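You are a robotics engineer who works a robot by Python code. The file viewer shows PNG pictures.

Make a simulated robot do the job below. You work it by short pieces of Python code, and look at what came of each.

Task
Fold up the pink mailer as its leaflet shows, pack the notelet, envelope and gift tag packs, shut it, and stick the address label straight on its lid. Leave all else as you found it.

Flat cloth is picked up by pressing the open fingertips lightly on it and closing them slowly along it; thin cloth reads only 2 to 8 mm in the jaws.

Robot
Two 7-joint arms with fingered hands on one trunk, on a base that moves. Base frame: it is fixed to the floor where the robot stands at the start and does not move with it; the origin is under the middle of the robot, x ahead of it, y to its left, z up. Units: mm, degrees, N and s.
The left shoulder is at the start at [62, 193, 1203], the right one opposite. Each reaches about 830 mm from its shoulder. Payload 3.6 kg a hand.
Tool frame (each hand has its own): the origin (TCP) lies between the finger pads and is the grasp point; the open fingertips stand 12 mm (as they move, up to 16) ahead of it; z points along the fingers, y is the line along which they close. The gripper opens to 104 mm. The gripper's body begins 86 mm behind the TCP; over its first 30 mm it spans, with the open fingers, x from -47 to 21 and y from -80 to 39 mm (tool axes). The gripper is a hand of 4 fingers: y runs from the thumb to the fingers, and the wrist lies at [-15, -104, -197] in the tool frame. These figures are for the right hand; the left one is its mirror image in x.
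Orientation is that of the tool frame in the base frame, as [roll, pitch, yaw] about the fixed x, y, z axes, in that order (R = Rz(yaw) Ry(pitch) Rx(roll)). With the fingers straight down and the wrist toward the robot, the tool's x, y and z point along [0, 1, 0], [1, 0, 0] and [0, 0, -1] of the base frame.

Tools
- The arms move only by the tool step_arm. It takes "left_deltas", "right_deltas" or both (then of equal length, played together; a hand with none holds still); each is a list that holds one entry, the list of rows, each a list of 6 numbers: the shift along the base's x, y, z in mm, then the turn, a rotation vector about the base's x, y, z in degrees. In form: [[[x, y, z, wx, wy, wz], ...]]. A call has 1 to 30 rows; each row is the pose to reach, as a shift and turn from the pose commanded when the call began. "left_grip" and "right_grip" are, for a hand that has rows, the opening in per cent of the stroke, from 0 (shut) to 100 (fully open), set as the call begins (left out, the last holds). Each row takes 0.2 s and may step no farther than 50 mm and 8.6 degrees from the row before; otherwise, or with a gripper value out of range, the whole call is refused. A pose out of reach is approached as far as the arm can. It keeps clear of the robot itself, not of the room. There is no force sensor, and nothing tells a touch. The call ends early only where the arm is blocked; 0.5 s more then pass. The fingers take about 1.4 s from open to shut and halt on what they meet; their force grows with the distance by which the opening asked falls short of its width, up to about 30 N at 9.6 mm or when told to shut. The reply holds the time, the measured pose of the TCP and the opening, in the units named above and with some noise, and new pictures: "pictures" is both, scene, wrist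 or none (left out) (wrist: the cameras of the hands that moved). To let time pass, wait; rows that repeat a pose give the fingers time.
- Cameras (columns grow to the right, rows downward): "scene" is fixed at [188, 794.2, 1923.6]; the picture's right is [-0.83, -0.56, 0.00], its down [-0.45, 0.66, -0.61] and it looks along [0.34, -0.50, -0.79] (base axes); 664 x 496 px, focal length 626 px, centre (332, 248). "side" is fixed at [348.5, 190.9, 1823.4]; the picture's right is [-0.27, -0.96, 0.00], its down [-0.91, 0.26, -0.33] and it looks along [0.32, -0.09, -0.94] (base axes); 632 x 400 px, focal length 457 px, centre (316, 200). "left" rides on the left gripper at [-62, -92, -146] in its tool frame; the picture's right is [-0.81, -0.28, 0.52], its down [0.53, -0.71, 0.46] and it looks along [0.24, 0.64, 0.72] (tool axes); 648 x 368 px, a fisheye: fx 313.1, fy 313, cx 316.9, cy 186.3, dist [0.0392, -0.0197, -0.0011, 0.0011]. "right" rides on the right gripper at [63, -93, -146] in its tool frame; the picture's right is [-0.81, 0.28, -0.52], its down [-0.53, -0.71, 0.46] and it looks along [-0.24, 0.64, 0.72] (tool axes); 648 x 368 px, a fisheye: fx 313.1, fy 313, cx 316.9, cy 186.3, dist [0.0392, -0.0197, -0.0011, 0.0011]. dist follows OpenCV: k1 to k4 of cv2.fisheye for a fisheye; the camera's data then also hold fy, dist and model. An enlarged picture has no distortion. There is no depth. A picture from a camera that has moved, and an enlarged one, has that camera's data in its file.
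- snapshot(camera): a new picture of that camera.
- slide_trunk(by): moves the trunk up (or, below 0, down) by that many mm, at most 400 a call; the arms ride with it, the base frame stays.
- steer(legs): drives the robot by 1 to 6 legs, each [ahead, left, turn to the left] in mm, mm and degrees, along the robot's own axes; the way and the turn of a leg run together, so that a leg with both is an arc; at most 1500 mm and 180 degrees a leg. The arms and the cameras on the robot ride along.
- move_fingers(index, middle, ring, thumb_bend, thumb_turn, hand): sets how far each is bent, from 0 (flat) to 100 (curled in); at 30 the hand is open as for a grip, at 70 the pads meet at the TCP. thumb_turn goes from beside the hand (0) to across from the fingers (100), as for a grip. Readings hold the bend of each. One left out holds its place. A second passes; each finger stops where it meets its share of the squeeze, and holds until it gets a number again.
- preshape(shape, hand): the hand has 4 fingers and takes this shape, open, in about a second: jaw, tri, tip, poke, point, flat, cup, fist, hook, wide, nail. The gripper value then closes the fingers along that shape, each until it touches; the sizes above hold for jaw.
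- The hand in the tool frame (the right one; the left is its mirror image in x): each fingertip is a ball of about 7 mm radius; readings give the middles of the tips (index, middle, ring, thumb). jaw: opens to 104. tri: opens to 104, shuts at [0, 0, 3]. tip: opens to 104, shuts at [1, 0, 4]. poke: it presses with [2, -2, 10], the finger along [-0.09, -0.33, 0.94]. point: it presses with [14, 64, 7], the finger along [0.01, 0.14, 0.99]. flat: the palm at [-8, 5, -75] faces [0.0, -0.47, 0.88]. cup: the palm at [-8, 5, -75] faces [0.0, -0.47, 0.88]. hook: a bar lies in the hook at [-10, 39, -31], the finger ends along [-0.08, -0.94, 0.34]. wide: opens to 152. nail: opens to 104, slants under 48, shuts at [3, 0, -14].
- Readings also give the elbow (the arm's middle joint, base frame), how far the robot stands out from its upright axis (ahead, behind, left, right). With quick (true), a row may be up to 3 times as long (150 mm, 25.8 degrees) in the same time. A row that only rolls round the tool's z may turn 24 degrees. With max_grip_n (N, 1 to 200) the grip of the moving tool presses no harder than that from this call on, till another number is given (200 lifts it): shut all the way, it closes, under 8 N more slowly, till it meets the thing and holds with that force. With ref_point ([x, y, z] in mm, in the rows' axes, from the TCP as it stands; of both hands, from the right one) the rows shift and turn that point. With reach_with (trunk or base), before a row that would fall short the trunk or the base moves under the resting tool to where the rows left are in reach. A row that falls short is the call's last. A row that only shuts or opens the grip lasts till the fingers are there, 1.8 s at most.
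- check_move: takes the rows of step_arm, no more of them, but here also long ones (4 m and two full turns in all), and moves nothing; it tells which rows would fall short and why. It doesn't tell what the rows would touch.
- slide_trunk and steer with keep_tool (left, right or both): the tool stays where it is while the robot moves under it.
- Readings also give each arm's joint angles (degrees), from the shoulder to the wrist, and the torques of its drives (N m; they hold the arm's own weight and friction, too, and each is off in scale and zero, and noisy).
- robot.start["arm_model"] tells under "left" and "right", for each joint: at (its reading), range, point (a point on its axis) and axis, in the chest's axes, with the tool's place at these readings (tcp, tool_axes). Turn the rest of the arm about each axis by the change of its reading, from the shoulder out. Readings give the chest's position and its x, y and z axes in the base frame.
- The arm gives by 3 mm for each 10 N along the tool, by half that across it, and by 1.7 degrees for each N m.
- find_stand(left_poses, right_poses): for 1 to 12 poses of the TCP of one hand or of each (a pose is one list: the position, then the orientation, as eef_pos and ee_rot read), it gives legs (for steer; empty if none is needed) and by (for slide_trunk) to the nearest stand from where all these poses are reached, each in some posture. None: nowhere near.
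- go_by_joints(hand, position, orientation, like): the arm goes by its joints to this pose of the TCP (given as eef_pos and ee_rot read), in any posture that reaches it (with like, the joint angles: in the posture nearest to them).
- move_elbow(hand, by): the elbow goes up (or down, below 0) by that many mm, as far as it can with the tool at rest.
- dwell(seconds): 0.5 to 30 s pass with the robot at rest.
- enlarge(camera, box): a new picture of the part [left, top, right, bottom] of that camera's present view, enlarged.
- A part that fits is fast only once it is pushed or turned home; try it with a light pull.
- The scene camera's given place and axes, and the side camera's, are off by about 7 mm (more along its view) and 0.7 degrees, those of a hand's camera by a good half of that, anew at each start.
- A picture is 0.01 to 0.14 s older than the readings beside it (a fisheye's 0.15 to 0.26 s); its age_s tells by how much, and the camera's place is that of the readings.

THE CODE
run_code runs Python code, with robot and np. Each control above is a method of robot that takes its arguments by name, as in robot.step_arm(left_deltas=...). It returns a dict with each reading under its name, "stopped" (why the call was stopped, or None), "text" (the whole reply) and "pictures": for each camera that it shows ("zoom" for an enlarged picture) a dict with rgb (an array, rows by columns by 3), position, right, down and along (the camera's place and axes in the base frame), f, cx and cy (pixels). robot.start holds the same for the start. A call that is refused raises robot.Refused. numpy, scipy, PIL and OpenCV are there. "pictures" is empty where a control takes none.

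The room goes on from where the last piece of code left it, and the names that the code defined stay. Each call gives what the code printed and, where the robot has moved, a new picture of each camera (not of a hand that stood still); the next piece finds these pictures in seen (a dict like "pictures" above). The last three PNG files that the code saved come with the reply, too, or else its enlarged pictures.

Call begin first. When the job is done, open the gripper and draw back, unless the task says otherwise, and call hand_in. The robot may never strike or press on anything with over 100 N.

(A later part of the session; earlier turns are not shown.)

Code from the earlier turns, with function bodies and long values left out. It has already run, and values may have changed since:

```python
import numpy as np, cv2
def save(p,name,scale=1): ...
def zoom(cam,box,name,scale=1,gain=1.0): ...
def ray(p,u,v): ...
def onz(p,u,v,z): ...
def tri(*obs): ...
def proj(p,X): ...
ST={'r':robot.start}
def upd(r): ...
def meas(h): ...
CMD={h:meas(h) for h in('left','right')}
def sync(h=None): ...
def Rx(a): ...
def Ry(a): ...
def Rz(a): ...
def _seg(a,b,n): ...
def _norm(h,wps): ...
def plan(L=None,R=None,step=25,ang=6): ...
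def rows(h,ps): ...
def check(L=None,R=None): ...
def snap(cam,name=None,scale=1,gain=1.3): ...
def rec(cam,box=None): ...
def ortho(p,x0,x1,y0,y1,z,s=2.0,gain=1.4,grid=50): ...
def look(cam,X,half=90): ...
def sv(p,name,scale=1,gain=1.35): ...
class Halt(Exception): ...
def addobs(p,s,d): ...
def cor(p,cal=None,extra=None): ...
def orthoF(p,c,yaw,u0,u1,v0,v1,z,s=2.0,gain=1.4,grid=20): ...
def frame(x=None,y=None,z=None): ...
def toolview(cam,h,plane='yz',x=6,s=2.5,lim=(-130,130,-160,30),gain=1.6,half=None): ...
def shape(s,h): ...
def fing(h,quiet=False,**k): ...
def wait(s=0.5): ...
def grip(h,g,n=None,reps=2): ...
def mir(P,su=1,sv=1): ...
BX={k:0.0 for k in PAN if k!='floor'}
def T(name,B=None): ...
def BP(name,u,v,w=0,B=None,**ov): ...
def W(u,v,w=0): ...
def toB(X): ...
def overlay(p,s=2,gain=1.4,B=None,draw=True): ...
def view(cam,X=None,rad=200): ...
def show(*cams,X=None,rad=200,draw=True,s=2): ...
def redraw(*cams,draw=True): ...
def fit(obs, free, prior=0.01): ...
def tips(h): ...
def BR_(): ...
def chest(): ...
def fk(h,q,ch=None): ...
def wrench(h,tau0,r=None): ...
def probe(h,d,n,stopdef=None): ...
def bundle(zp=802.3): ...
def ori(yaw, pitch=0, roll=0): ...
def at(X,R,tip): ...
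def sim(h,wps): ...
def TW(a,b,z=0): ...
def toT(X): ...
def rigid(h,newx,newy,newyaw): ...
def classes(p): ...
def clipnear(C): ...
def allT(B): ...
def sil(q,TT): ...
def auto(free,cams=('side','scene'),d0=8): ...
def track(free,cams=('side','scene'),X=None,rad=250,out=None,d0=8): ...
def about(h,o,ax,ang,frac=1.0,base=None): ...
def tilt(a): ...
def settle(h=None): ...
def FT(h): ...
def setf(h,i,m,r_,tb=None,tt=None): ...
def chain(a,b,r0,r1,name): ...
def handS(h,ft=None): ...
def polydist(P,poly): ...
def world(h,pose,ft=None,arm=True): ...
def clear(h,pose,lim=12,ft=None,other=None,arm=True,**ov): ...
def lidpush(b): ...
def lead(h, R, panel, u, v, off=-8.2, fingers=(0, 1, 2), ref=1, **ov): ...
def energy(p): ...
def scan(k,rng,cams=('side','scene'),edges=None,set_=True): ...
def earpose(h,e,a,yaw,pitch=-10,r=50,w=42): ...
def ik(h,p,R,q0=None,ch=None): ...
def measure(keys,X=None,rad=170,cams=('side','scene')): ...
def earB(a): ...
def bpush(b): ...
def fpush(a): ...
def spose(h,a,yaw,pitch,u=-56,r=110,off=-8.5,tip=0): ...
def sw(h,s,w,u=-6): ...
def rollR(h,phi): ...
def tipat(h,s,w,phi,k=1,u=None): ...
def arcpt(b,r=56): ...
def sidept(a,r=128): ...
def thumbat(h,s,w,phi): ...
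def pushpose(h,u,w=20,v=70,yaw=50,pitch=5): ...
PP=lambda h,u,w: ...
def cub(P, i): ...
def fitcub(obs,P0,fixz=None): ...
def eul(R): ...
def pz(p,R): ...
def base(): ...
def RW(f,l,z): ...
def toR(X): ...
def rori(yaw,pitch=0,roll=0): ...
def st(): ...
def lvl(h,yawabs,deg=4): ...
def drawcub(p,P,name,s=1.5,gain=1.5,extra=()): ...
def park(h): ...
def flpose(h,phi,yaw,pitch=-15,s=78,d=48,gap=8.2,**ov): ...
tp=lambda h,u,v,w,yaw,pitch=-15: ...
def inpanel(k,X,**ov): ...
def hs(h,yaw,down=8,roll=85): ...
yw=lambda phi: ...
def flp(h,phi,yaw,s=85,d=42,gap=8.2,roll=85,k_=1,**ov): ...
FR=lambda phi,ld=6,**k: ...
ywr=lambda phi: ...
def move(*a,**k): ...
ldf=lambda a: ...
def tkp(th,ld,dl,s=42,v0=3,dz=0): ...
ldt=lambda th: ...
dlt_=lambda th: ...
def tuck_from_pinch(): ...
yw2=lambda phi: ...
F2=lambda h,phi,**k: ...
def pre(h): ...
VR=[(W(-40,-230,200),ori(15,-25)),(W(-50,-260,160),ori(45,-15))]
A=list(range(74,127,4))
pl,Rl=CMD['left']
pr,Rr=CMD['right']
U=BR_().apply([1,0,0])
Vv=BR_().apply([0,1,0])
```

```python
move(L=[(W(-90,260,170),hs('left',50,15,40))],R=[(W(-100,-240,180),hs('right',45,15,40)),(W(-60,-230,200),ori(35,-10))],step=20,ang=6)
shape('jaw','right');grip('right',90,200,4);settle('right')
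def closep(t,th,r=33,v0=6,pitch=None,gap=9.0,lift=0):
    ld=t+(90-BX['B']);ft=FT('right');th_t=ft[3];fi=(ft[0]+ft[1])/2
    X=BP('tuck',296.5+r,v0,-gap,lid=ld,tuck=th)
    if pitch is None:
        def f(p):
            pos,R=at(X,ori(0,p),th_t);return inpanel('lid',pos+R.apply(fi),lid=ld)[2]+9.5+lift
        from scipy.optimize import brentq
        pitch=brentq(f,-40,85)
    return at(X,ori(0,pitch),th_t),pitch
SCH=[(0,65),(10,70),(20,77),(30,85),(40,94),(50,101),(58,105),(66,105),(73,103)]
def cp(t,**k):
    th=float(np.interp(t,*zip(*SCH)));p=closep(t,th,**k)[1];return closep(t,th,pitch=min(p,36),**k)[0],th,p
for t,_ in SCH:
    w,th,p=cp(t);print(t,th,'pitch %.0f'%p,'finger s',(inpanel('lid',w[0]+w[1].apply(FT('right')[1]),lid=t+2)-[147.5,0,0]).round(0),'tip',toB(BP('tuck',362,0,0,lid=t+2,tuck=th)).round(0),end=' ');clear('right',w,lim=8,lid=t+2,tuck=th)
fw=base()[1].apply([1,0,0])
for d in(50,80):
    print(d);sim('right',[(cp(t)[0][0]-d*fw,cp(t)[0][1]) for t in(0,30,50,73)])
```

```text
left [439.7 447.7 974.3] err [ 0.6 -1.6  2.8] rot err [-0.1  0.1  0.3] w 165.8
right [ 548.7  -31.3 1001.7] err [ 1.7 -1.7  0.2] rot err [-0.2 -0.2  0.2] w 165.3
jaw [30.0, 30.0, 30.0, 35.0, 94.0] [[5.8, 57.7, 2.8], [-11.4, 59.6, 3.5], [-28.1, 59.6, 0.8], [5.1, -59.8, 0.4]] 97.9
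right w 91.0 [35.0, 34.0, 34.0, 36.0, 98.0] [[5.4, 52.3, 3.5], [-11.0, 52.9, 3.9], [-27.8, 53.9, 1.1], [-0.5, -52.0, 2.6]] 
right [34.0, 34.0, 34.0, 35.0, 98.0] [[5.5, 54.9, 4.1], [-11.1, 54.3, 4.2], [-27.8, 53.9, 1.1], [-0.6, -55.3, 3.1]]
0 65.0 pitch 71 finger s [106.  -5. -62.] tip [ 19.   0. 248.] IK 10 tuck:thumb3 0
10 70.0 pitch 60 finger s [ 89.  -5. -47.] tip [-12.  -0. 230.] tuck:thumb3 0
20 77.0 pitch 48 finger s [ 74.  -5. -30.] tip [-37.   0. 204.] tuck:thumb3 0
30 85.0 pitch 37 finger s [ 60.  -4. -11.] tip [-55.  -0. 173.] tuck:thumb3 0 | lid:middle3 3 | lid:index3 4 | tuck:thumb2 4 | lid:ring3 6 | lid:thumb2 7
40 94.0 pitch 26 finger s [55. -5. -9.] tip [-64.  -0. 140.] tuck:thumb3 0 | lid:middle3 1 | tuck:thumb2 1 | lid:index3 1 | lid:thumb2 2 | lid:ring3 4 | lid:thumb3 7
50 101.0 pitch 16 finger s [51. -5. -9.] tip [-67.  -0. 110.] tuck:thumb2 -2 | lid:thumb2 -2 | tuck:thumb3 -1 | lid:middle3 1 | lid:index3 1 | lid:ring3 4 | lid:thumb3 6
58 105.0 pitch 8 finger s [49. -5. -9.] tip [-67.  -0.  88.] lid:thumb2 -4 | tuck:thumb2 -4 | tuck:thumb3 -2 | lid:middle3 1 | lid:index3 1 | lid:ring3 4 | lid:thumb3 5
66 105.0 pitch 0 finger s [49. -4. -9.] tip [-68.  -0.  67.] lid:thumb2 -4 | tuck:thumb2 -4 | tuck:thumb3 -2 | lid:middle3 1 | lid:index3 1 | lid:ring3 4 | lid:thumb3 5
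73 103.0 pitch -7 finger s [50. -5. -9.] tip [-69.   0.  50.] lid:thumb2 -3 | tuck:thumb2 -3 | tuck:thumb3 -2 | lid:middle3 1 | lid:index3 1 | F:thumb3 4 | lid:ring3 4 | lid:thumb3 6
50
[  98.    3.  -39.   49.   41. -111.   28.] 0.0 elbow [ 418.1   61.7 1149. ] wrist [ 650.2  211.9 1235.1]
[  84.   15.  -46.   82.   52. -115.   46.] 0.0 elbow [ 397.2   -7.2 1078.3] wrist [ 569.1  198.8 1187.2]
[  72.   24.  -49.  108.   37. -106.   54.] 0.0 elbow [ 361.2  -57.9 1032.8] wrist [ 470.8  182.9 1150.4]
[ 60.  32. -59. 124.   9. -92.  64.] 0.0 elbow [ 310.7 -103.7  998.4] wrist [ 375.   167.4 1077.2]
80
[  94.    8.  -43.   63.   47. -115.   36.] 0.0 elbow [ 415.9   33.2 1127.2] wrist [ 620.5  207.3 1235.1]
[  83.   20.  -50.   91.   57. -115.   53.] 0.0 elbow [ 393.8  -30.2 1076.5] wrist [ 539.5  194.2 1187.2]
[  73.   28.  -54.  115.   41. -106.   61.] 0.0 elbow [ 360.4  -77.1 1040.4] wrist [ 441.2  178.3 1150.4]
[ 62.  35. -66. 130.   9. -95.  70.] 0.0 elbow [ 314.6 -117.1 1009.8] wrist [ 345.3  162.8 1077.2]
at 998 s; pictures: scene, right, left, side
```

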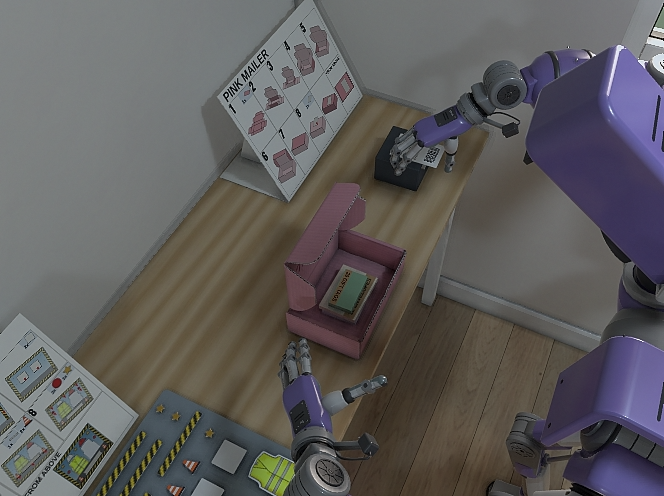

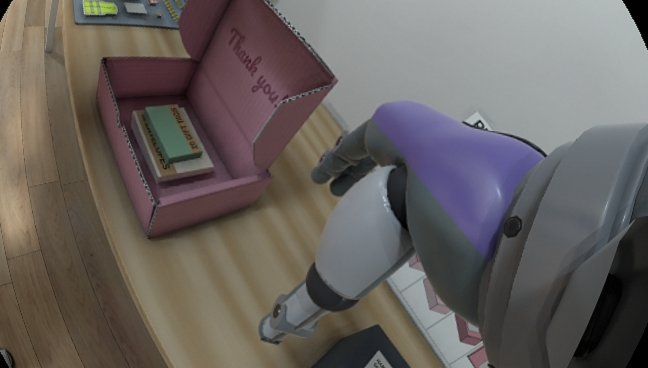

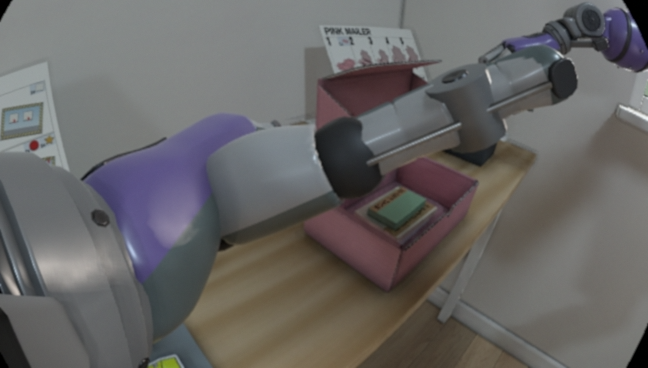

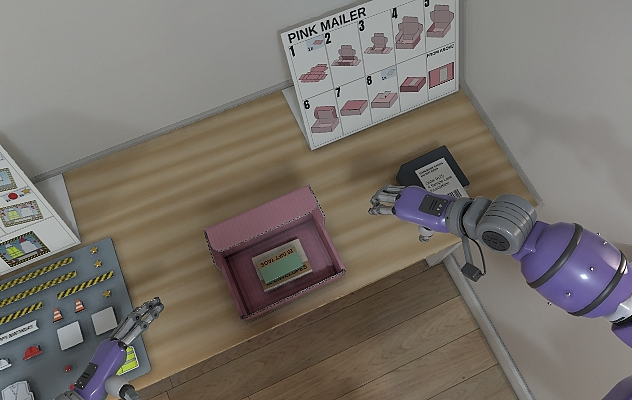

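```python
grip('right',78,200,4);settle('right')
def cp(t,cap=28,**k):
    th=float(np.interp(t,*zip(*SCH)));k.setdefault('r',35);p=closep(t,th,**k)[1];return closep(t,th,pitch=min(p,cap),**k)[0],th,p
upd(robot.steer(legs=[[60,0,0]],keep_tool='both'));sync();st()
for t,_ in SCH:
    w,th,p=cp(t);print(t,th,'pitch %.0f'%p,'finger s',(inpanel('lid',w[0]+w[1].apply(FT('right')[1]),lid=t+2)-[147.5,0,0]).round(0),end=' ');clear('right',w,lim=6,lid=t+2,tuck=th)
w0=cp(0)[0]
AP=[(W(20,-200,290),ori(15,0)),(W(60,-90,300),ori(5,10)),(w0[0]+[0,0,45],ori(0,22)),(w0[0]+[0,0,12],w0[1])]
for w in AP: clear('right',w,lim=25)
sim('right',AP+[cp(t)[0] for t in(0,20,35,50,73)]);r=check(R=AP+[cp(t)[0] for t in(0,20,35,50,73)])
```

```text
right w 81.7 [38.0, 39.0, 39.0, 39.0, 99.0] [[6.5, 47.6, 4.0], [-10.8, 48.2, 4.4], [-27.8, 48.1, 2.2], [0.2, -48.1, 3.1]] 
right [38.0, 39.0, 39.0, 39.0, 99.0] [[6.5, 47.6, 4.0], [-10.8, 48.2, 4.4], [-27.8, 48.1, 2.2], [0.2, -48.1, 3.1]]
base T [116. 185.] [87.7, 200.4, 8.4] chest [  42.    3. 1220.] pitch 24.1 out [490.0, 260.0, 571.0, 572.0] travel [-442.0, 94.0] 
   left tcp T [500. 379. 974.] elbow T [ 190.  695. 1172.]
   right tcp T [ 537. -111. 1003.] elbow T [ 178. -315. 1252.]
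0 65.0 pitch 66 finger s [126.  -5. -56.] tuck:thumb3 0
10 70.0 pitch 55 finger s [109.  -5. -45.] tuck:thumb3 0
20 77.0 pitch 44 finger s [ 93.  -5. -31.] tuck:thumb3 0
30 85.0 pitch 32 finger s [ 79.  -5. -16.] tuck:thumb3 0
40 94.0 pitch 21 finger s [70. -5. -9.] tuck:thumb3 0 | lid:middle3 1 | lid:index3 1 | lid:ring3 3
50 101.0 pitch 11 finger s [66. -5. -9.] tuck:thumb3 0 | lid:middle3 1 | lid:index3 1 | lid:ring3 3
58 105.0 pitch 3 finger s [64. -5. -9.] tuck:thumb3 0 | lid:middle3 1 | lid:index3 1 | lid:ring3 3
66 105.0 pitch -5 finger s [64. -5. -9.] tuck:thumb3 0 | lid:middle3 1 | lid:index3 1 | lid:ring3 3
73 103.0 pitch -12 finger s [65. -5. -9.] tuck:thumb3 0 | lid:middle3 1 | lid:index3 1 | F:thumb3 2 | lid:ring3 3
free
free
free
tuck:thumb3 13
[ 80.  62. -31. 115.  70. -87.  24.] 0.0 elbow [ 358.1 -223.3 1142.7] wrist [ 532.   -43.7 1288.8]
[  97.   37.  -46.  102.   60. -106.   42.] 0.0 elbow [ 454.4 -108.  1152. ] wrist [ 580.2   96.4 1313.9]
[ 102.   16.  -53.   76.   56. -108.   45.] 0.0 elbow [ 484.7    2.  1164.9] wrist [ 641.6  209.3 1292.1]
[ 100.   14.  -54.   69.   58. -107.   42.] 0.0 elbow [ 483.6   13.  1155.3] wrist [ 664.6  213.1 1260.3]
[  99.   15.  -55.   69.   57. -106.   42.] 0.0 elbow [ 482.3   11.5 1148.7] wrist [ 664.7  213.1 1248.3]
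[  91.   21.  -54.   89.   58. -110.   52.] 0.0 elbow [ 468.1  -25.  1109.9] wrist [ 606.5  203.7 1221. ]
[  85.   25.  -55.   99.   56. -108.   57.] 0.0 elbow [ 452.9  -45.6 1082.5] wrist [ 570.1  197.8 1186.9]
[  78.   31.  -59.  117.   40. -102.   65.] 0.0 elbow [ 427.7  -80.1 1056.1] wrist [ 494.4  185.5 1149.9]
[ 66.  37. -72. 130.   4. -92.  75.] 0.0 elbow [ 383.  -114.9 1020.7] wrist [ 400.9  170.4 1066.5]
right hand would fall short: row 1, 2, 3, 4, 5, 6, 7, 8, 9 (row 1: joint 2, 7 at its end (1 is at the shoulder); short by 11.0 mm and 2.0 degrees; another posture of the arm reaches the last pose; with reach_with the robot looks for a place from which the rows are in reach)
right fingertips at the last pose, as now bent (base frame): [[586.0, 222.0, 901.0], [588.0, 205.0, 901.0], [591.0, 188.0, 904.0], [494.0, 201.0, 882.0]]
at 1002 s; pictures: scene, right, side
```

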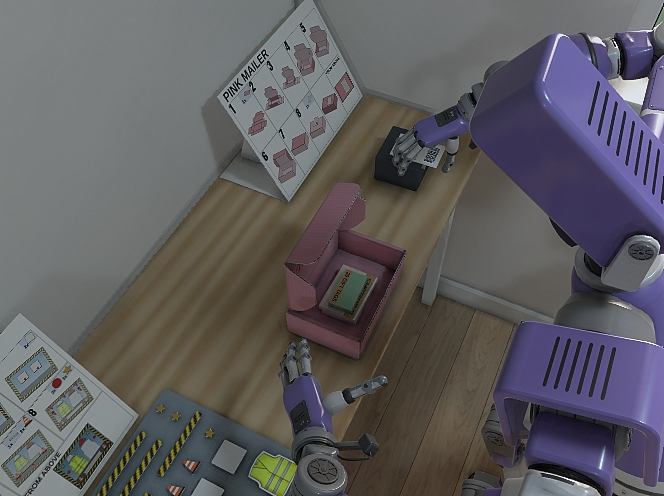

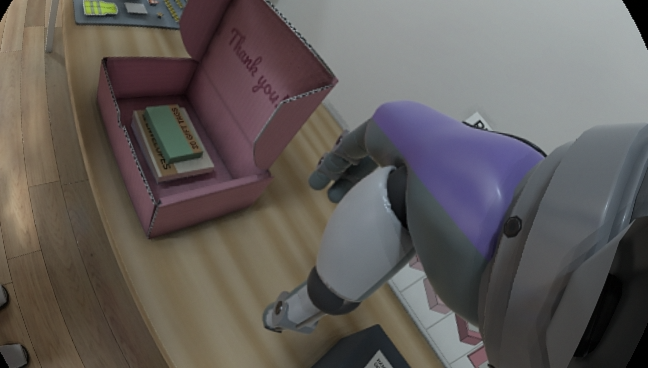

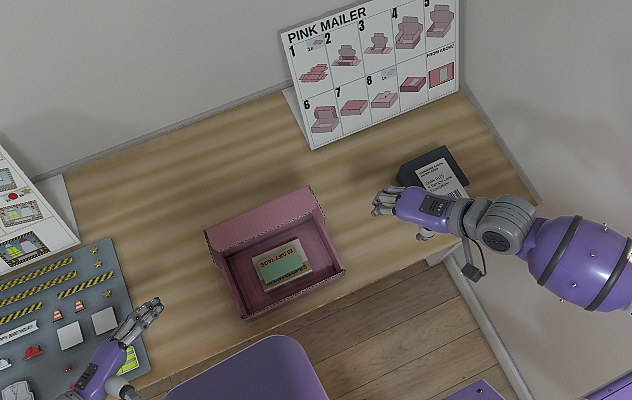

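```python
upd(robot.move_elbow(hand='right',by=-200));upd(robot.move_elbow(hand='left',by=-120));st();print(ST['r']['right_joint angles'])
r=check(R=AP+[cp(t)[0] for t in(0,20,35,50,73)])
if 'every row' in r['text']:
    move(R=AP,step=22,ang=5);wait(0.5);st();print(ST['r']['right_joint angles'])
    print((inpanel('tuck',tips('right')[3])-[296.5,0,0]).round(1))
    r=check(R=[cp(t)[0] for t in(0,10,20,28,35,42,50,58,66,73)])
    show('scene','side',X=W(40,0,160),rad=220)
```

```text
base T [116. 185.] [87.9, 200.5, 8.4] chest [  40.    2. 1220.] pitch 24.1 out [490.0, 260.0, 538.0, 571.0] travel [-442.0, 94.0] 
   left tcp T [500. 379. 974.] elbow T [ 160.  648. 1052.]
   right tcp T [ 537. -111. 1002.] elbow T [ 167. -316. 1165.]
[164.7, 101.3, -142.0, 125.5, -90.8, 46.9, 169.7]
right hand would fall short: row 1, 2, 3, 4, 5, 6, 7, 8, 9 (row 1: joint 2, 7 at its end (1 is at the shoulder); short by 11.0 mm and 2.0 degrees; another posture of the arm reaches the last pose; with reach_with the robot looks for a place from which the rows are in reach)
right fingertips at the last pose, as now bent (base frame): [[586.0, 222.0, 901.0], [588.0, 205.0, 901.0], [591.0, 188.0, 904.0], [494.0, 201.0, 882.0]]
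at 1006 s; pictures: scene, side
```

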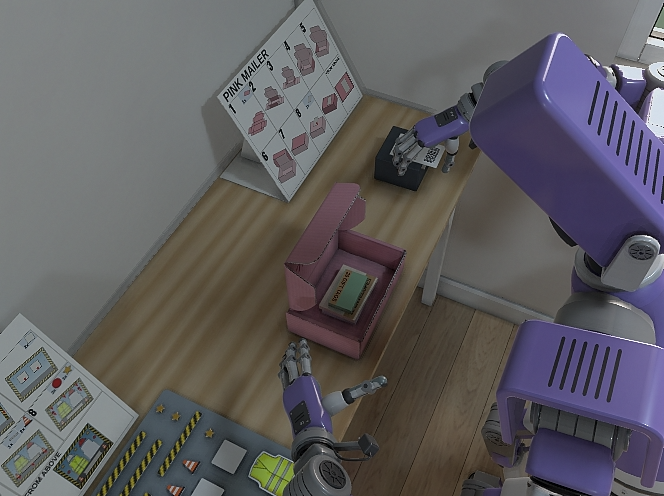

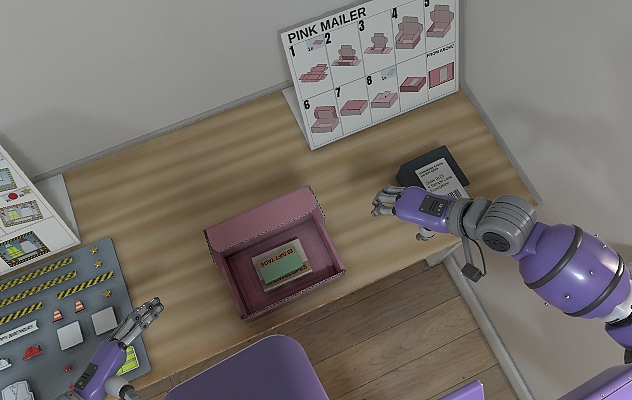

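```python
upd(robot.steer(legs=[[-100,130,0]]));sync();st()
tgt=(RW(470,-260,1020),rori(25,-5))
q,e=ik('right',tgt[0],tgt[1],np.array([30,50,0,115,60,-70,10.]));print(q.round(0),e,toT(fk('right',q)[2][3]))
q0=np.array(ST['r']['right_joint angles'])
for f in np.linspace(0,1,9):
    o=fk('right',q0+(q-q0)*f);print(round(f,2),toT(o[0]).round(0),'elbow',toT(o[2][3]).round(0),'wrist',toT(o[2][5]).round(0))
```

```text
base T [ 17. 315.] [-29.6, 313.7, 8.8] chest [  39.    4. 1220.] pitch 24.1 out [490.0, 260.0, 539.0, 571.0] travel [-443.0, 93.0] 
   left tcp T [401. 510. 972.] elbow T [  62.  780. 1053.]
   right tcp T [ 437.   20. 1001.] elbow T [  67. -184. 1163.]
[ 46.  55.  -4. 123.  64. -82.   9.] 0.0013745159973227144 [ 169.6 -128.3 1056.4]
0.0 [ 436.   20. 1001.] elbow [  66. -183. 1164.] wrist [ 333.  -72. 1177.]
0.12 [ 470.   66. 1077.] elbow [  80. -186. 1195.] wrist [ 343.  -64. 1207.]
0.25 [ 506.  108. 1156.] elbow [ 106. -185. 1215.] wrist [ 358.  -43. 1229.]
0.38 [ 542.  131. 1224.] elbow [ 137. -181. 1219.] wrist [ 373.  -15. 1242.]
0.5 [ 578.  125. 1258.] elbow [ 167. -173. 1207.] wrist [ 385.   12. 1248.]
0.62 [ 606.  101. 1242.] elbow [ 189. -164. 1181.] wrist [ 393.   31. 1247.]
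0.75 [ 607.   75. 1177.] elbow [ 199. -153. 1143.] wrist [ 396.   35. 1241.]
0.88 [ 568.   61. 1092.] elbow [ 194. -141. 1100.] wrist [ 395.   22. 1229.]
1.0 [ 488.   58. 1020.] elbow [ 170. -128. 1056.] wrist [ 385.   -8. 1207.]
at 1008 s; pictures: scene, right, left, side
```

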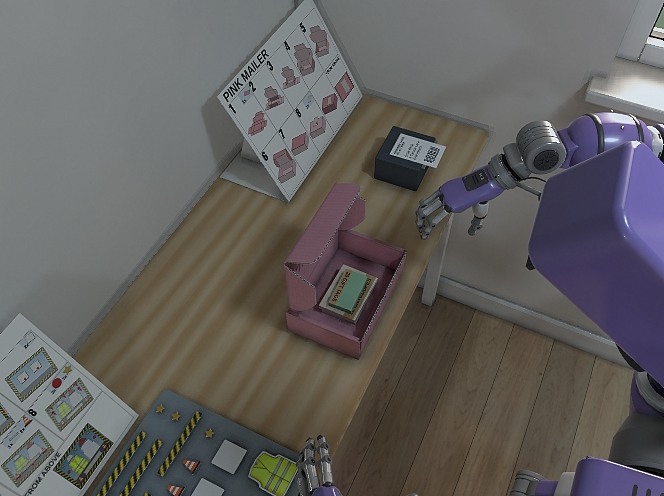

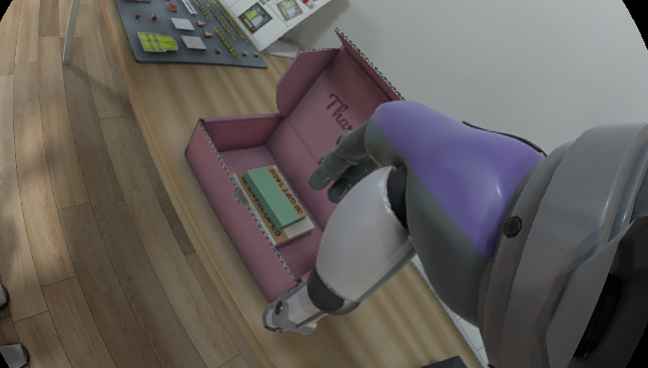

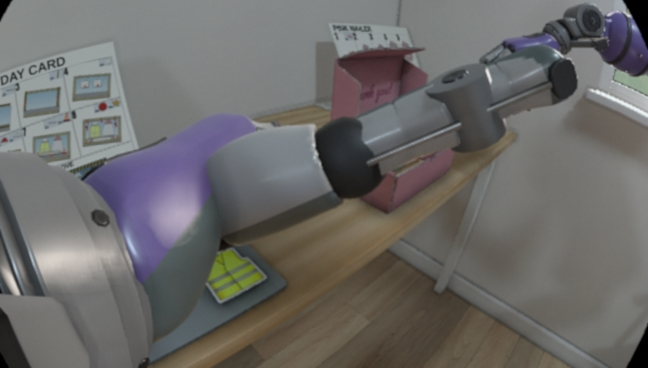

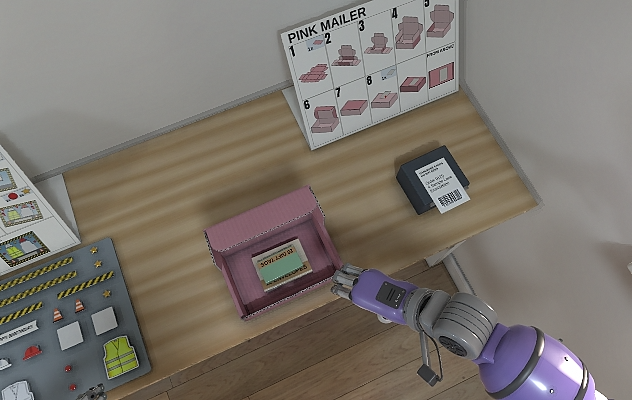

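```python
tgt=(RW(440,-330,1080),rori(25,0))
q,e=ik('right',tgt[0],tgt[1],np.array([40,55,0,125,60,-80,10.]));print(q.round(0),e)
for f in np.linspace(0,1,7):
    o=fk('right',q0+(q-q0)*f);print(round(f,2),toT(o[0]).round(0),'elbow',toT(o[2][3]).round(0))
r=upd(robot.go_by_joints(hand='right',position=[float(x) for x in tgt[0]],orientation=eul(tgt[1]),like=[float(x) for x in q]));sync();st();print(r['right_joint angles'])
```

```text
[ 48.  64.   6. 118.  78. -92.   3.] 0.0012902834380294729
0.0 [ 436.   20. 1001.] elbow [  66. -183. 1164.]
0.17 [ 490.   70. 1125.] elbow [  81. -187. 1200.]
0.33 [ 542.   86. 1249.] elbow [ 111. -185. 1218.]
0.5 [ 588.   50. 1311.] elbow [ 144. -179. 1214.]
0.67 [ 609.   -3. 1269.] elbow [ 169. -171. 1189.]
0.83 [ 568.  -22. 1163.] elbow [ 176. -163. 1147.]
1.0 [ 459.  -13. 1080.] elbow [ 158. -154. 1100.]
base T [ 17. 315.] [-29.8, 313.9, 8.8] chest [  40.    4. 1220.] pitch 24.1 out [517.0, 260.0, 539.0, 551.0] travel [-443.0, 93.0] 
   left tcp T [401. 510. 972.] elbow T [  65.  780. 1055.]
   right tcp T [ 460.  -13. 1080.] elbow T [ 157. -157. 1106.]
[47.7, 64.9, 5.8, 117.8, 79.2, -90.6, 3.0]
at 1013 s; pictures: scene, right, side
```

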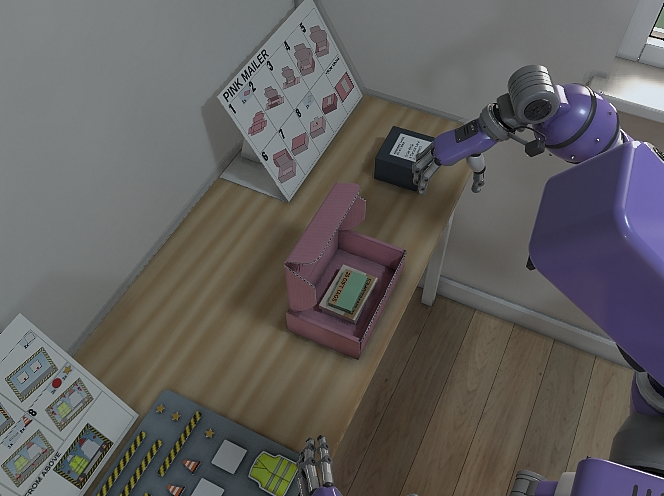

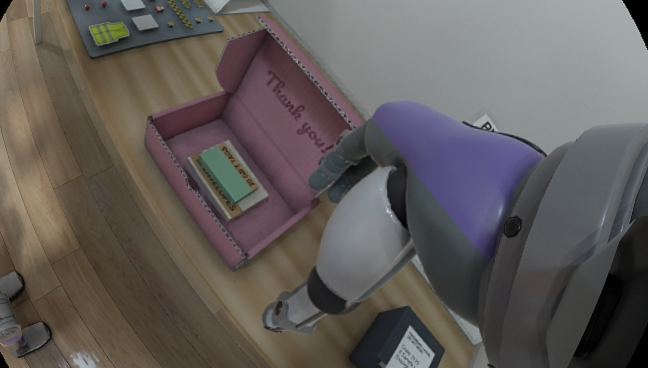

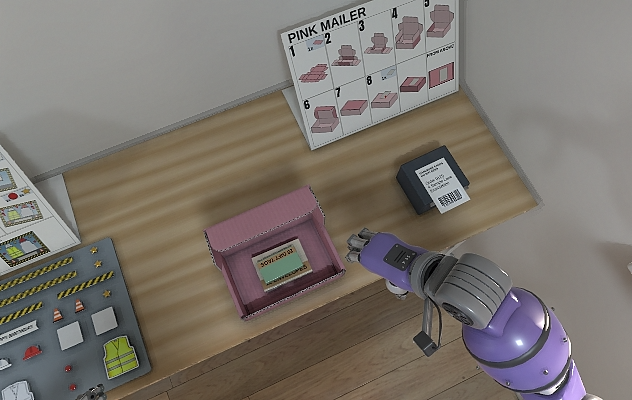

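```python
upd(robot.steer(legs=[[100,-105,-0.3]]));sync();st()
track(['lid','tuck'],X=W(30,0,130),rad=210,d0=2,out=[])
w0=cp(0)[0]
AP=[(W(20,-170,295),ori(15,0)),(W(60,-80,300),ori(5,10)),(w0[0]+[0,0,45],ori(0,22)),(w0[0]+[0,0,12],w0[1])]
for w in AP: clear('right',w,lim=25)
r=check(R=AP+[cp(t)[0] for t in(0,20,35,50,73)])
if 'every row' in r['text']:
    move(R=AP,step=22,ang=5);wait(0.5);st();print(ST['r']['right_joint angles'])
    print((inpanel('tuck',tips('right')[3])-[296.5,0,0]).round(1))
    r=check(R=[cp(t)[0] for t in(0,10,20,28,35,42,50,58,66,73)])
    show('scene','side',X=W(40,0,160),rad=220)
```

```text
base T [115. 214.] [82.5, 228.7, 8.0] chest [  43.   -4. 1221.] pitch 24.1 out [518.0, 260.0, 539.0, 552.0] travel [-443.0, 93.0] 
   left tcp T [502. 400. 973.] elbow T [ 165.  673. 1057.]
   right tcp T [ 558. -123. 1079.] elbow T [ 254. -266. 1105.]
auto {'x': 569.4, 'y': 206.9, 'yaw': 9.1, 'lid': 2.8, 'tuck': 64.2} 5694 T [593.5 121.2]
free
free
free
tuck:thumb3 12
every row is in reach
right fingertips at the last pose, as now bent (base frame): [[585.0, 223.0, 902.0], [587.0, 206.0, 902.0], [590.0, 189.0, 905.0], [493.0, 202.0, 883.0]]
right [ 661.2  228.6 1039. ] err [-0.6  1.   1.9] rot err [ 0.  -0.1  0.4] w 81.8
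base T [115. 214.] [82.8, 228.5, 8.0] chest [  42.   -3. 1221.] pitch 24.1 out [654.0, 260.0, 539.0, 347.0] travel [-443.0, 93.0] 
   left tcp T [502. 400. 973.] elbow T [ 164.  673. 1056.]
   right tcp T [ 687.  129. 1039.] elbow T [ 477.  -60. 1162.]
[102.2, 18.5, -58.4, 70.8, 62.4, -105.0, 41.9]
[ 39.5   6.8 -22.2]
every row is in reach
right fingertips at the last pose, as now bent (base frame): [[585.0, 223.0, 902.0], [587.0, 206.0, 902.0], [590.0, 189.0, 905.0], [493.0, 202.0, 883.0]]
at 1020 s; pictures: scene, right, left, side, a.png, b.png
```

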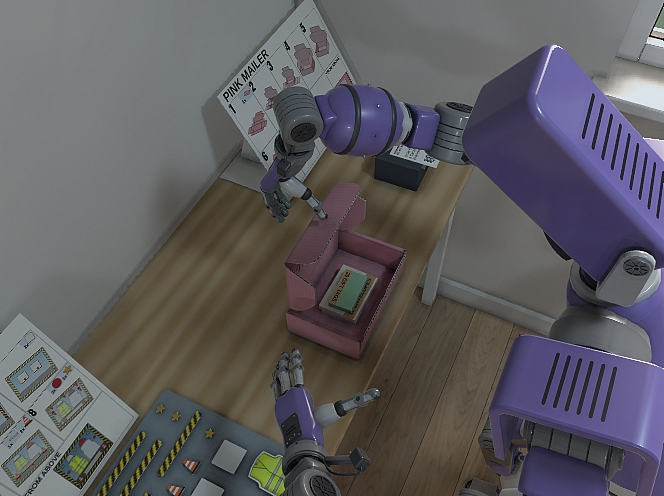

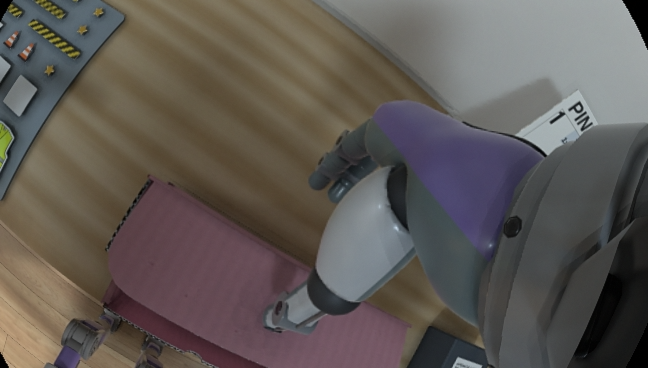

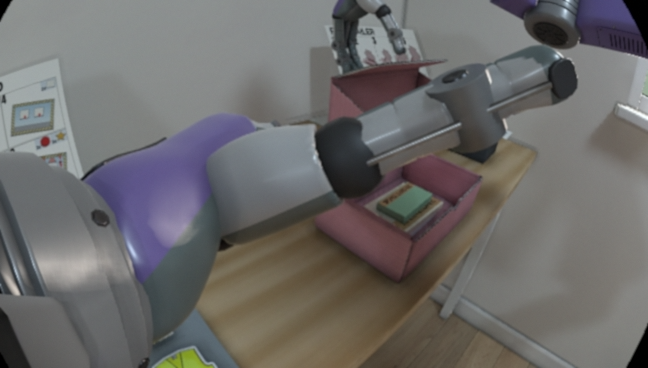

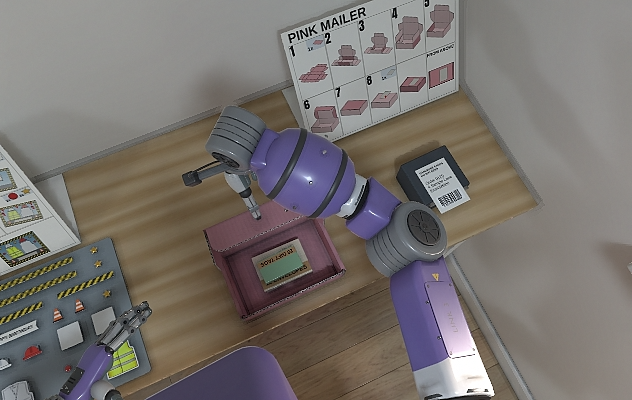

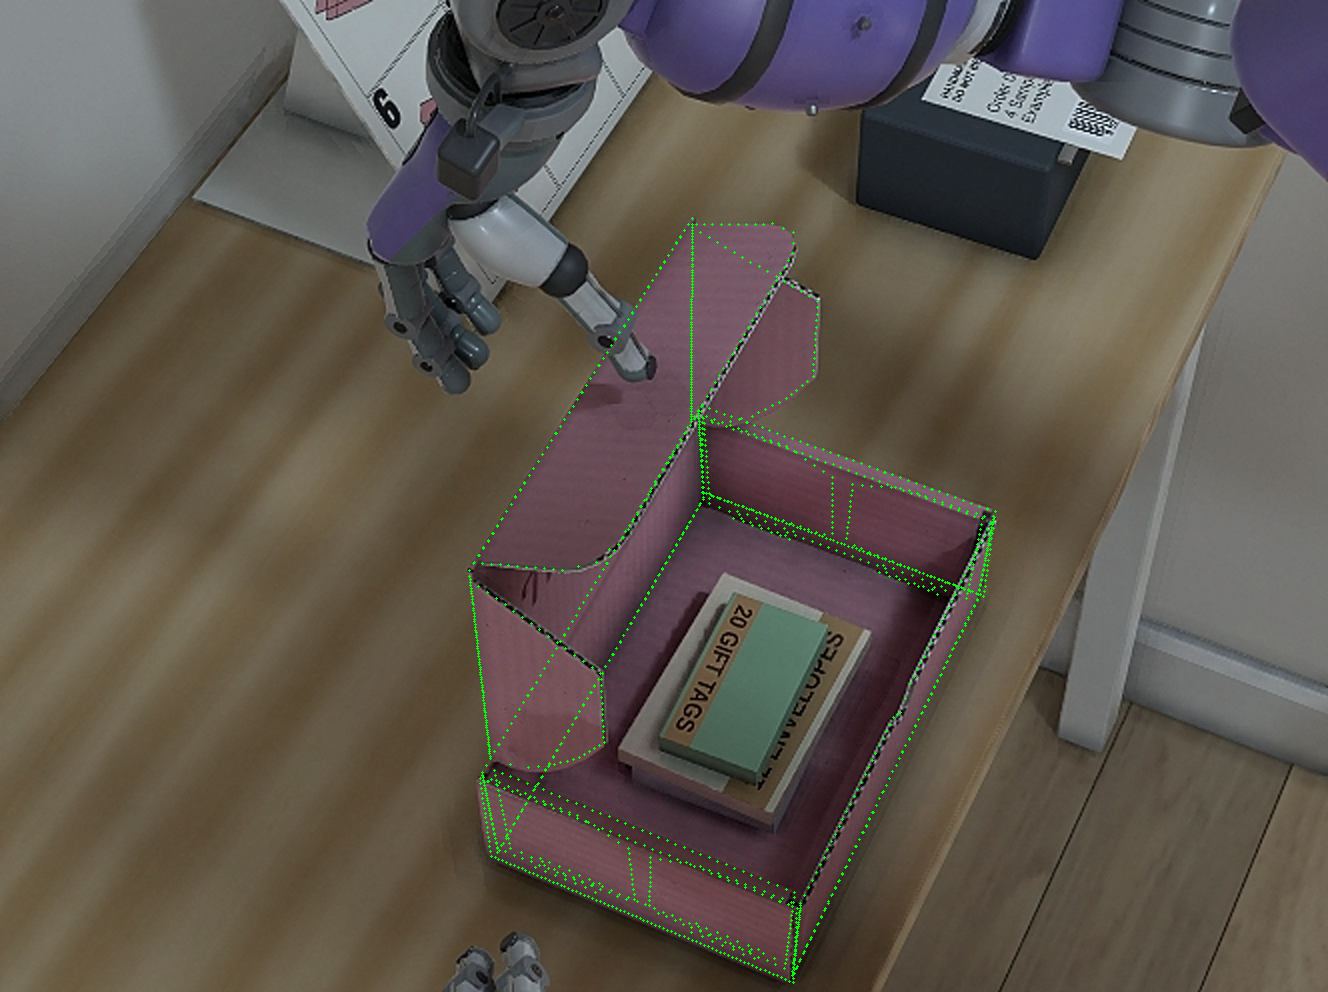

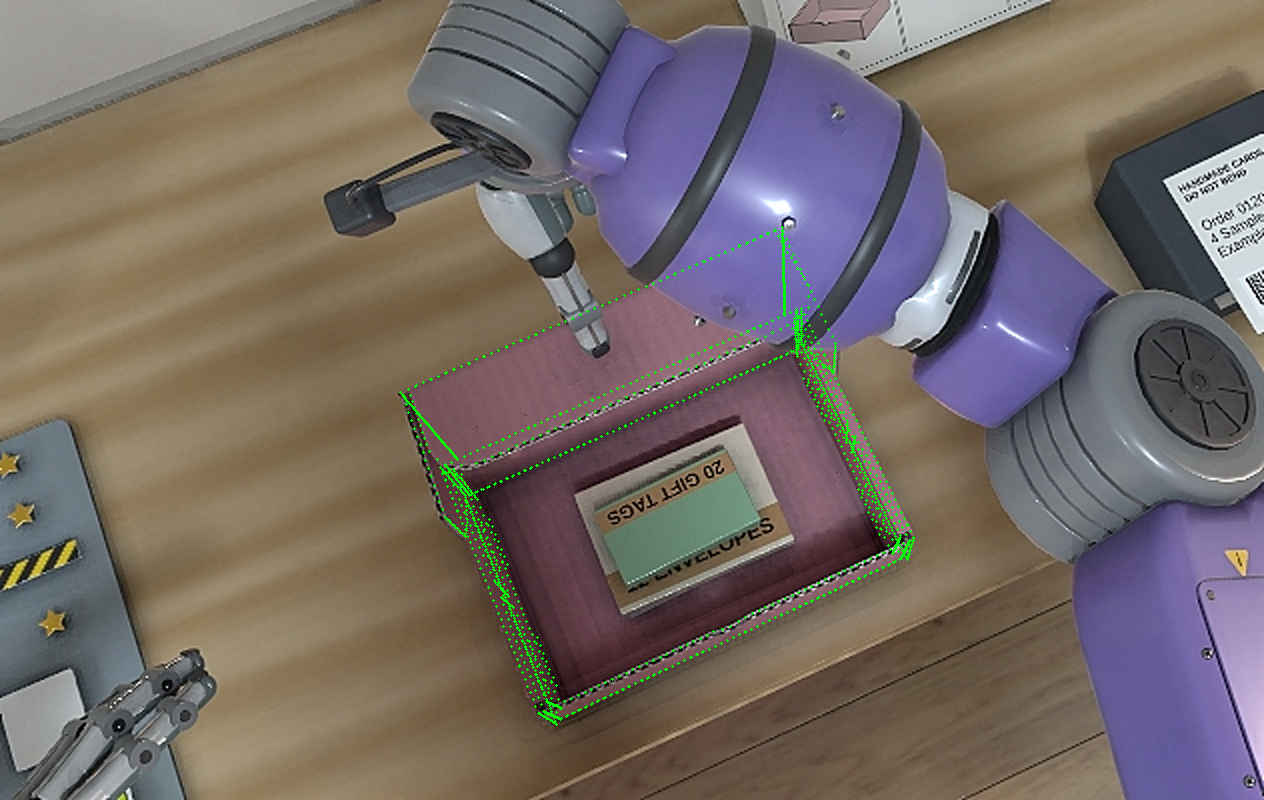

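```python
CP={t:cp(t)[0] for t in range(0,75)};BXc=dict(BX)
move(R=[CP[t] for t in range(0,29,2)],step=6,ang=3);wait(0.5)
BX.update(lid=30,tuck=83);track(['lid','tuck','flL','flR'],X=W(10,0,120),rad=190,d0=4)
print((inpanel('tuck',tips('right')[3])-[296.5,0,0]).round(1),(inpanel('lid',tips('right')[1])-[147.5,0,0]).round(1))
```

```text
right [584.8 216.7 980.8] err [-0.1  1.4  0.5] rot err [-0.   0.1  0.3] w 80.9
auto {'x': 568.2, 'y': 207.7, 'yaw': 9.2, 'lid': 29.6, 'tuck': 77.1, 'flL': 85.8, 'flR': 88.6} 4410 T [592.5 122.1]
[36.8  5.8 -5.3] [ 81.4  -4.5 -19.5]
at 1027 s; pictures: scene, right, side, a.png, b.png
```

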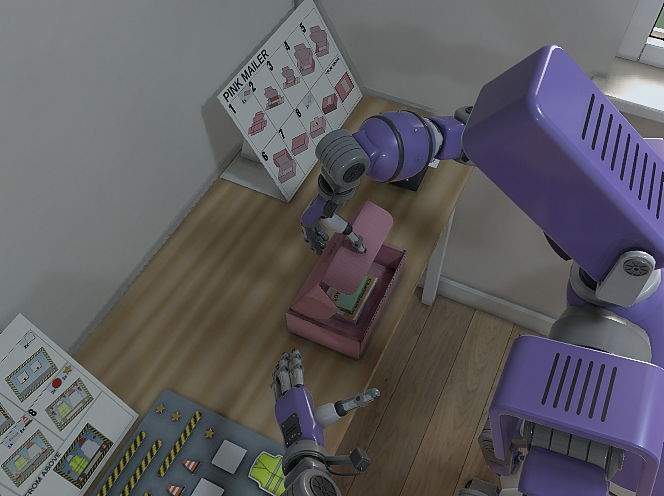

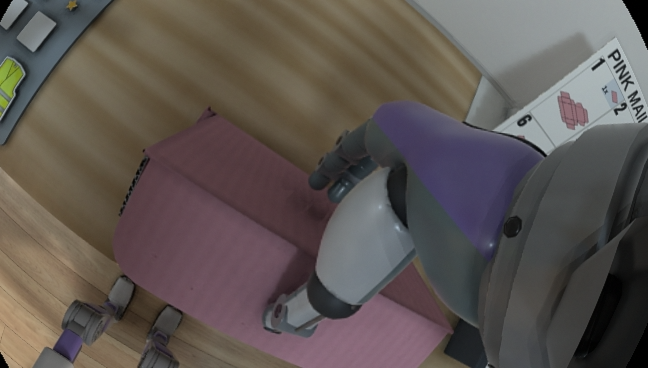

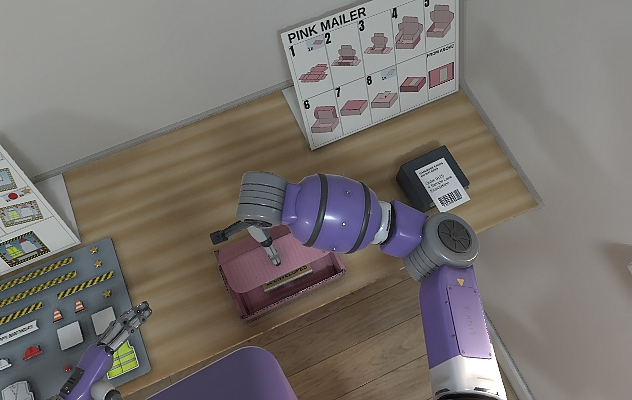

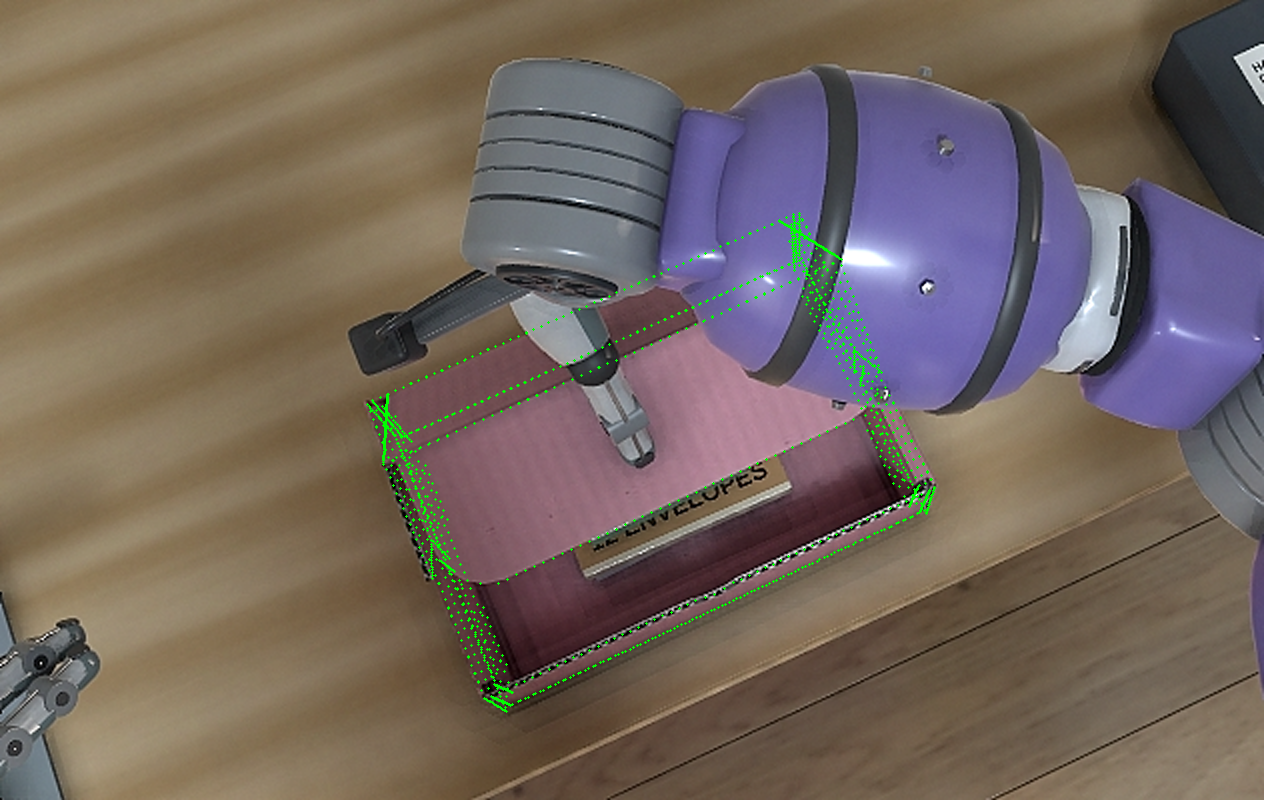

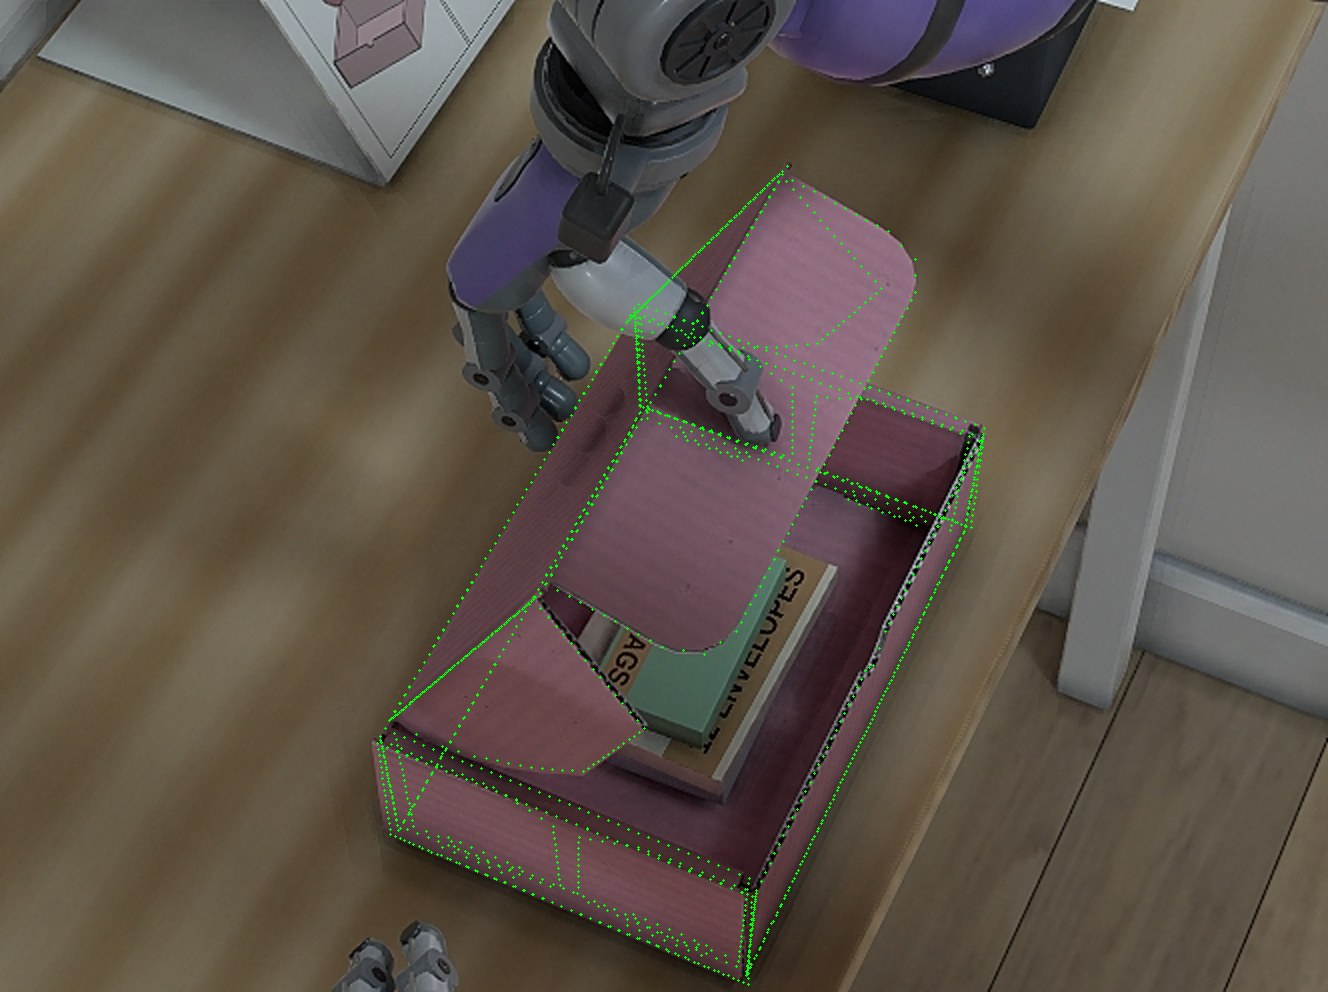

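```python
move(R=[CP[t] for t in range(29,41)],step=4,ang=2);wait(0.5)
BX.update(lid=42,tuck=90);track(['lid','tuck','flL','flR'],X=W(0,0,110),rad=180,d0=4,out=['scene'])
print((inpanel('tuck',tips('right')[3])-[296.5,0,0]).round(1),(inpanel('lid',tips('right')[1])-[147.5,0,0]).round(1))
p=view('scene',W(20,108,80),70);sv(p,'b.png',1.5,1.8)
p=view('left',W(20,-60,90),110);sv(p,'c.png',1.5,1.8)
```

```text
right [563.4 214.9 957.5] err [-2.3  2.7  2.9] rot err [-0.1  0.1  0.3] w 83.4
auto {'x': 568.6, 'y': 208.2, 'yaw': 9.4, 'lid': 42.3, 'tuck': 84.0, 'flL': 92.7, 'flR': 89.5} 1553 T [593.  122.6]
[35.6  7.3 -7. ] [ 73.5  -3.4 -10.6]
at 1030 s; pictures: scene, right, side, a.png, b.png, c.png
```

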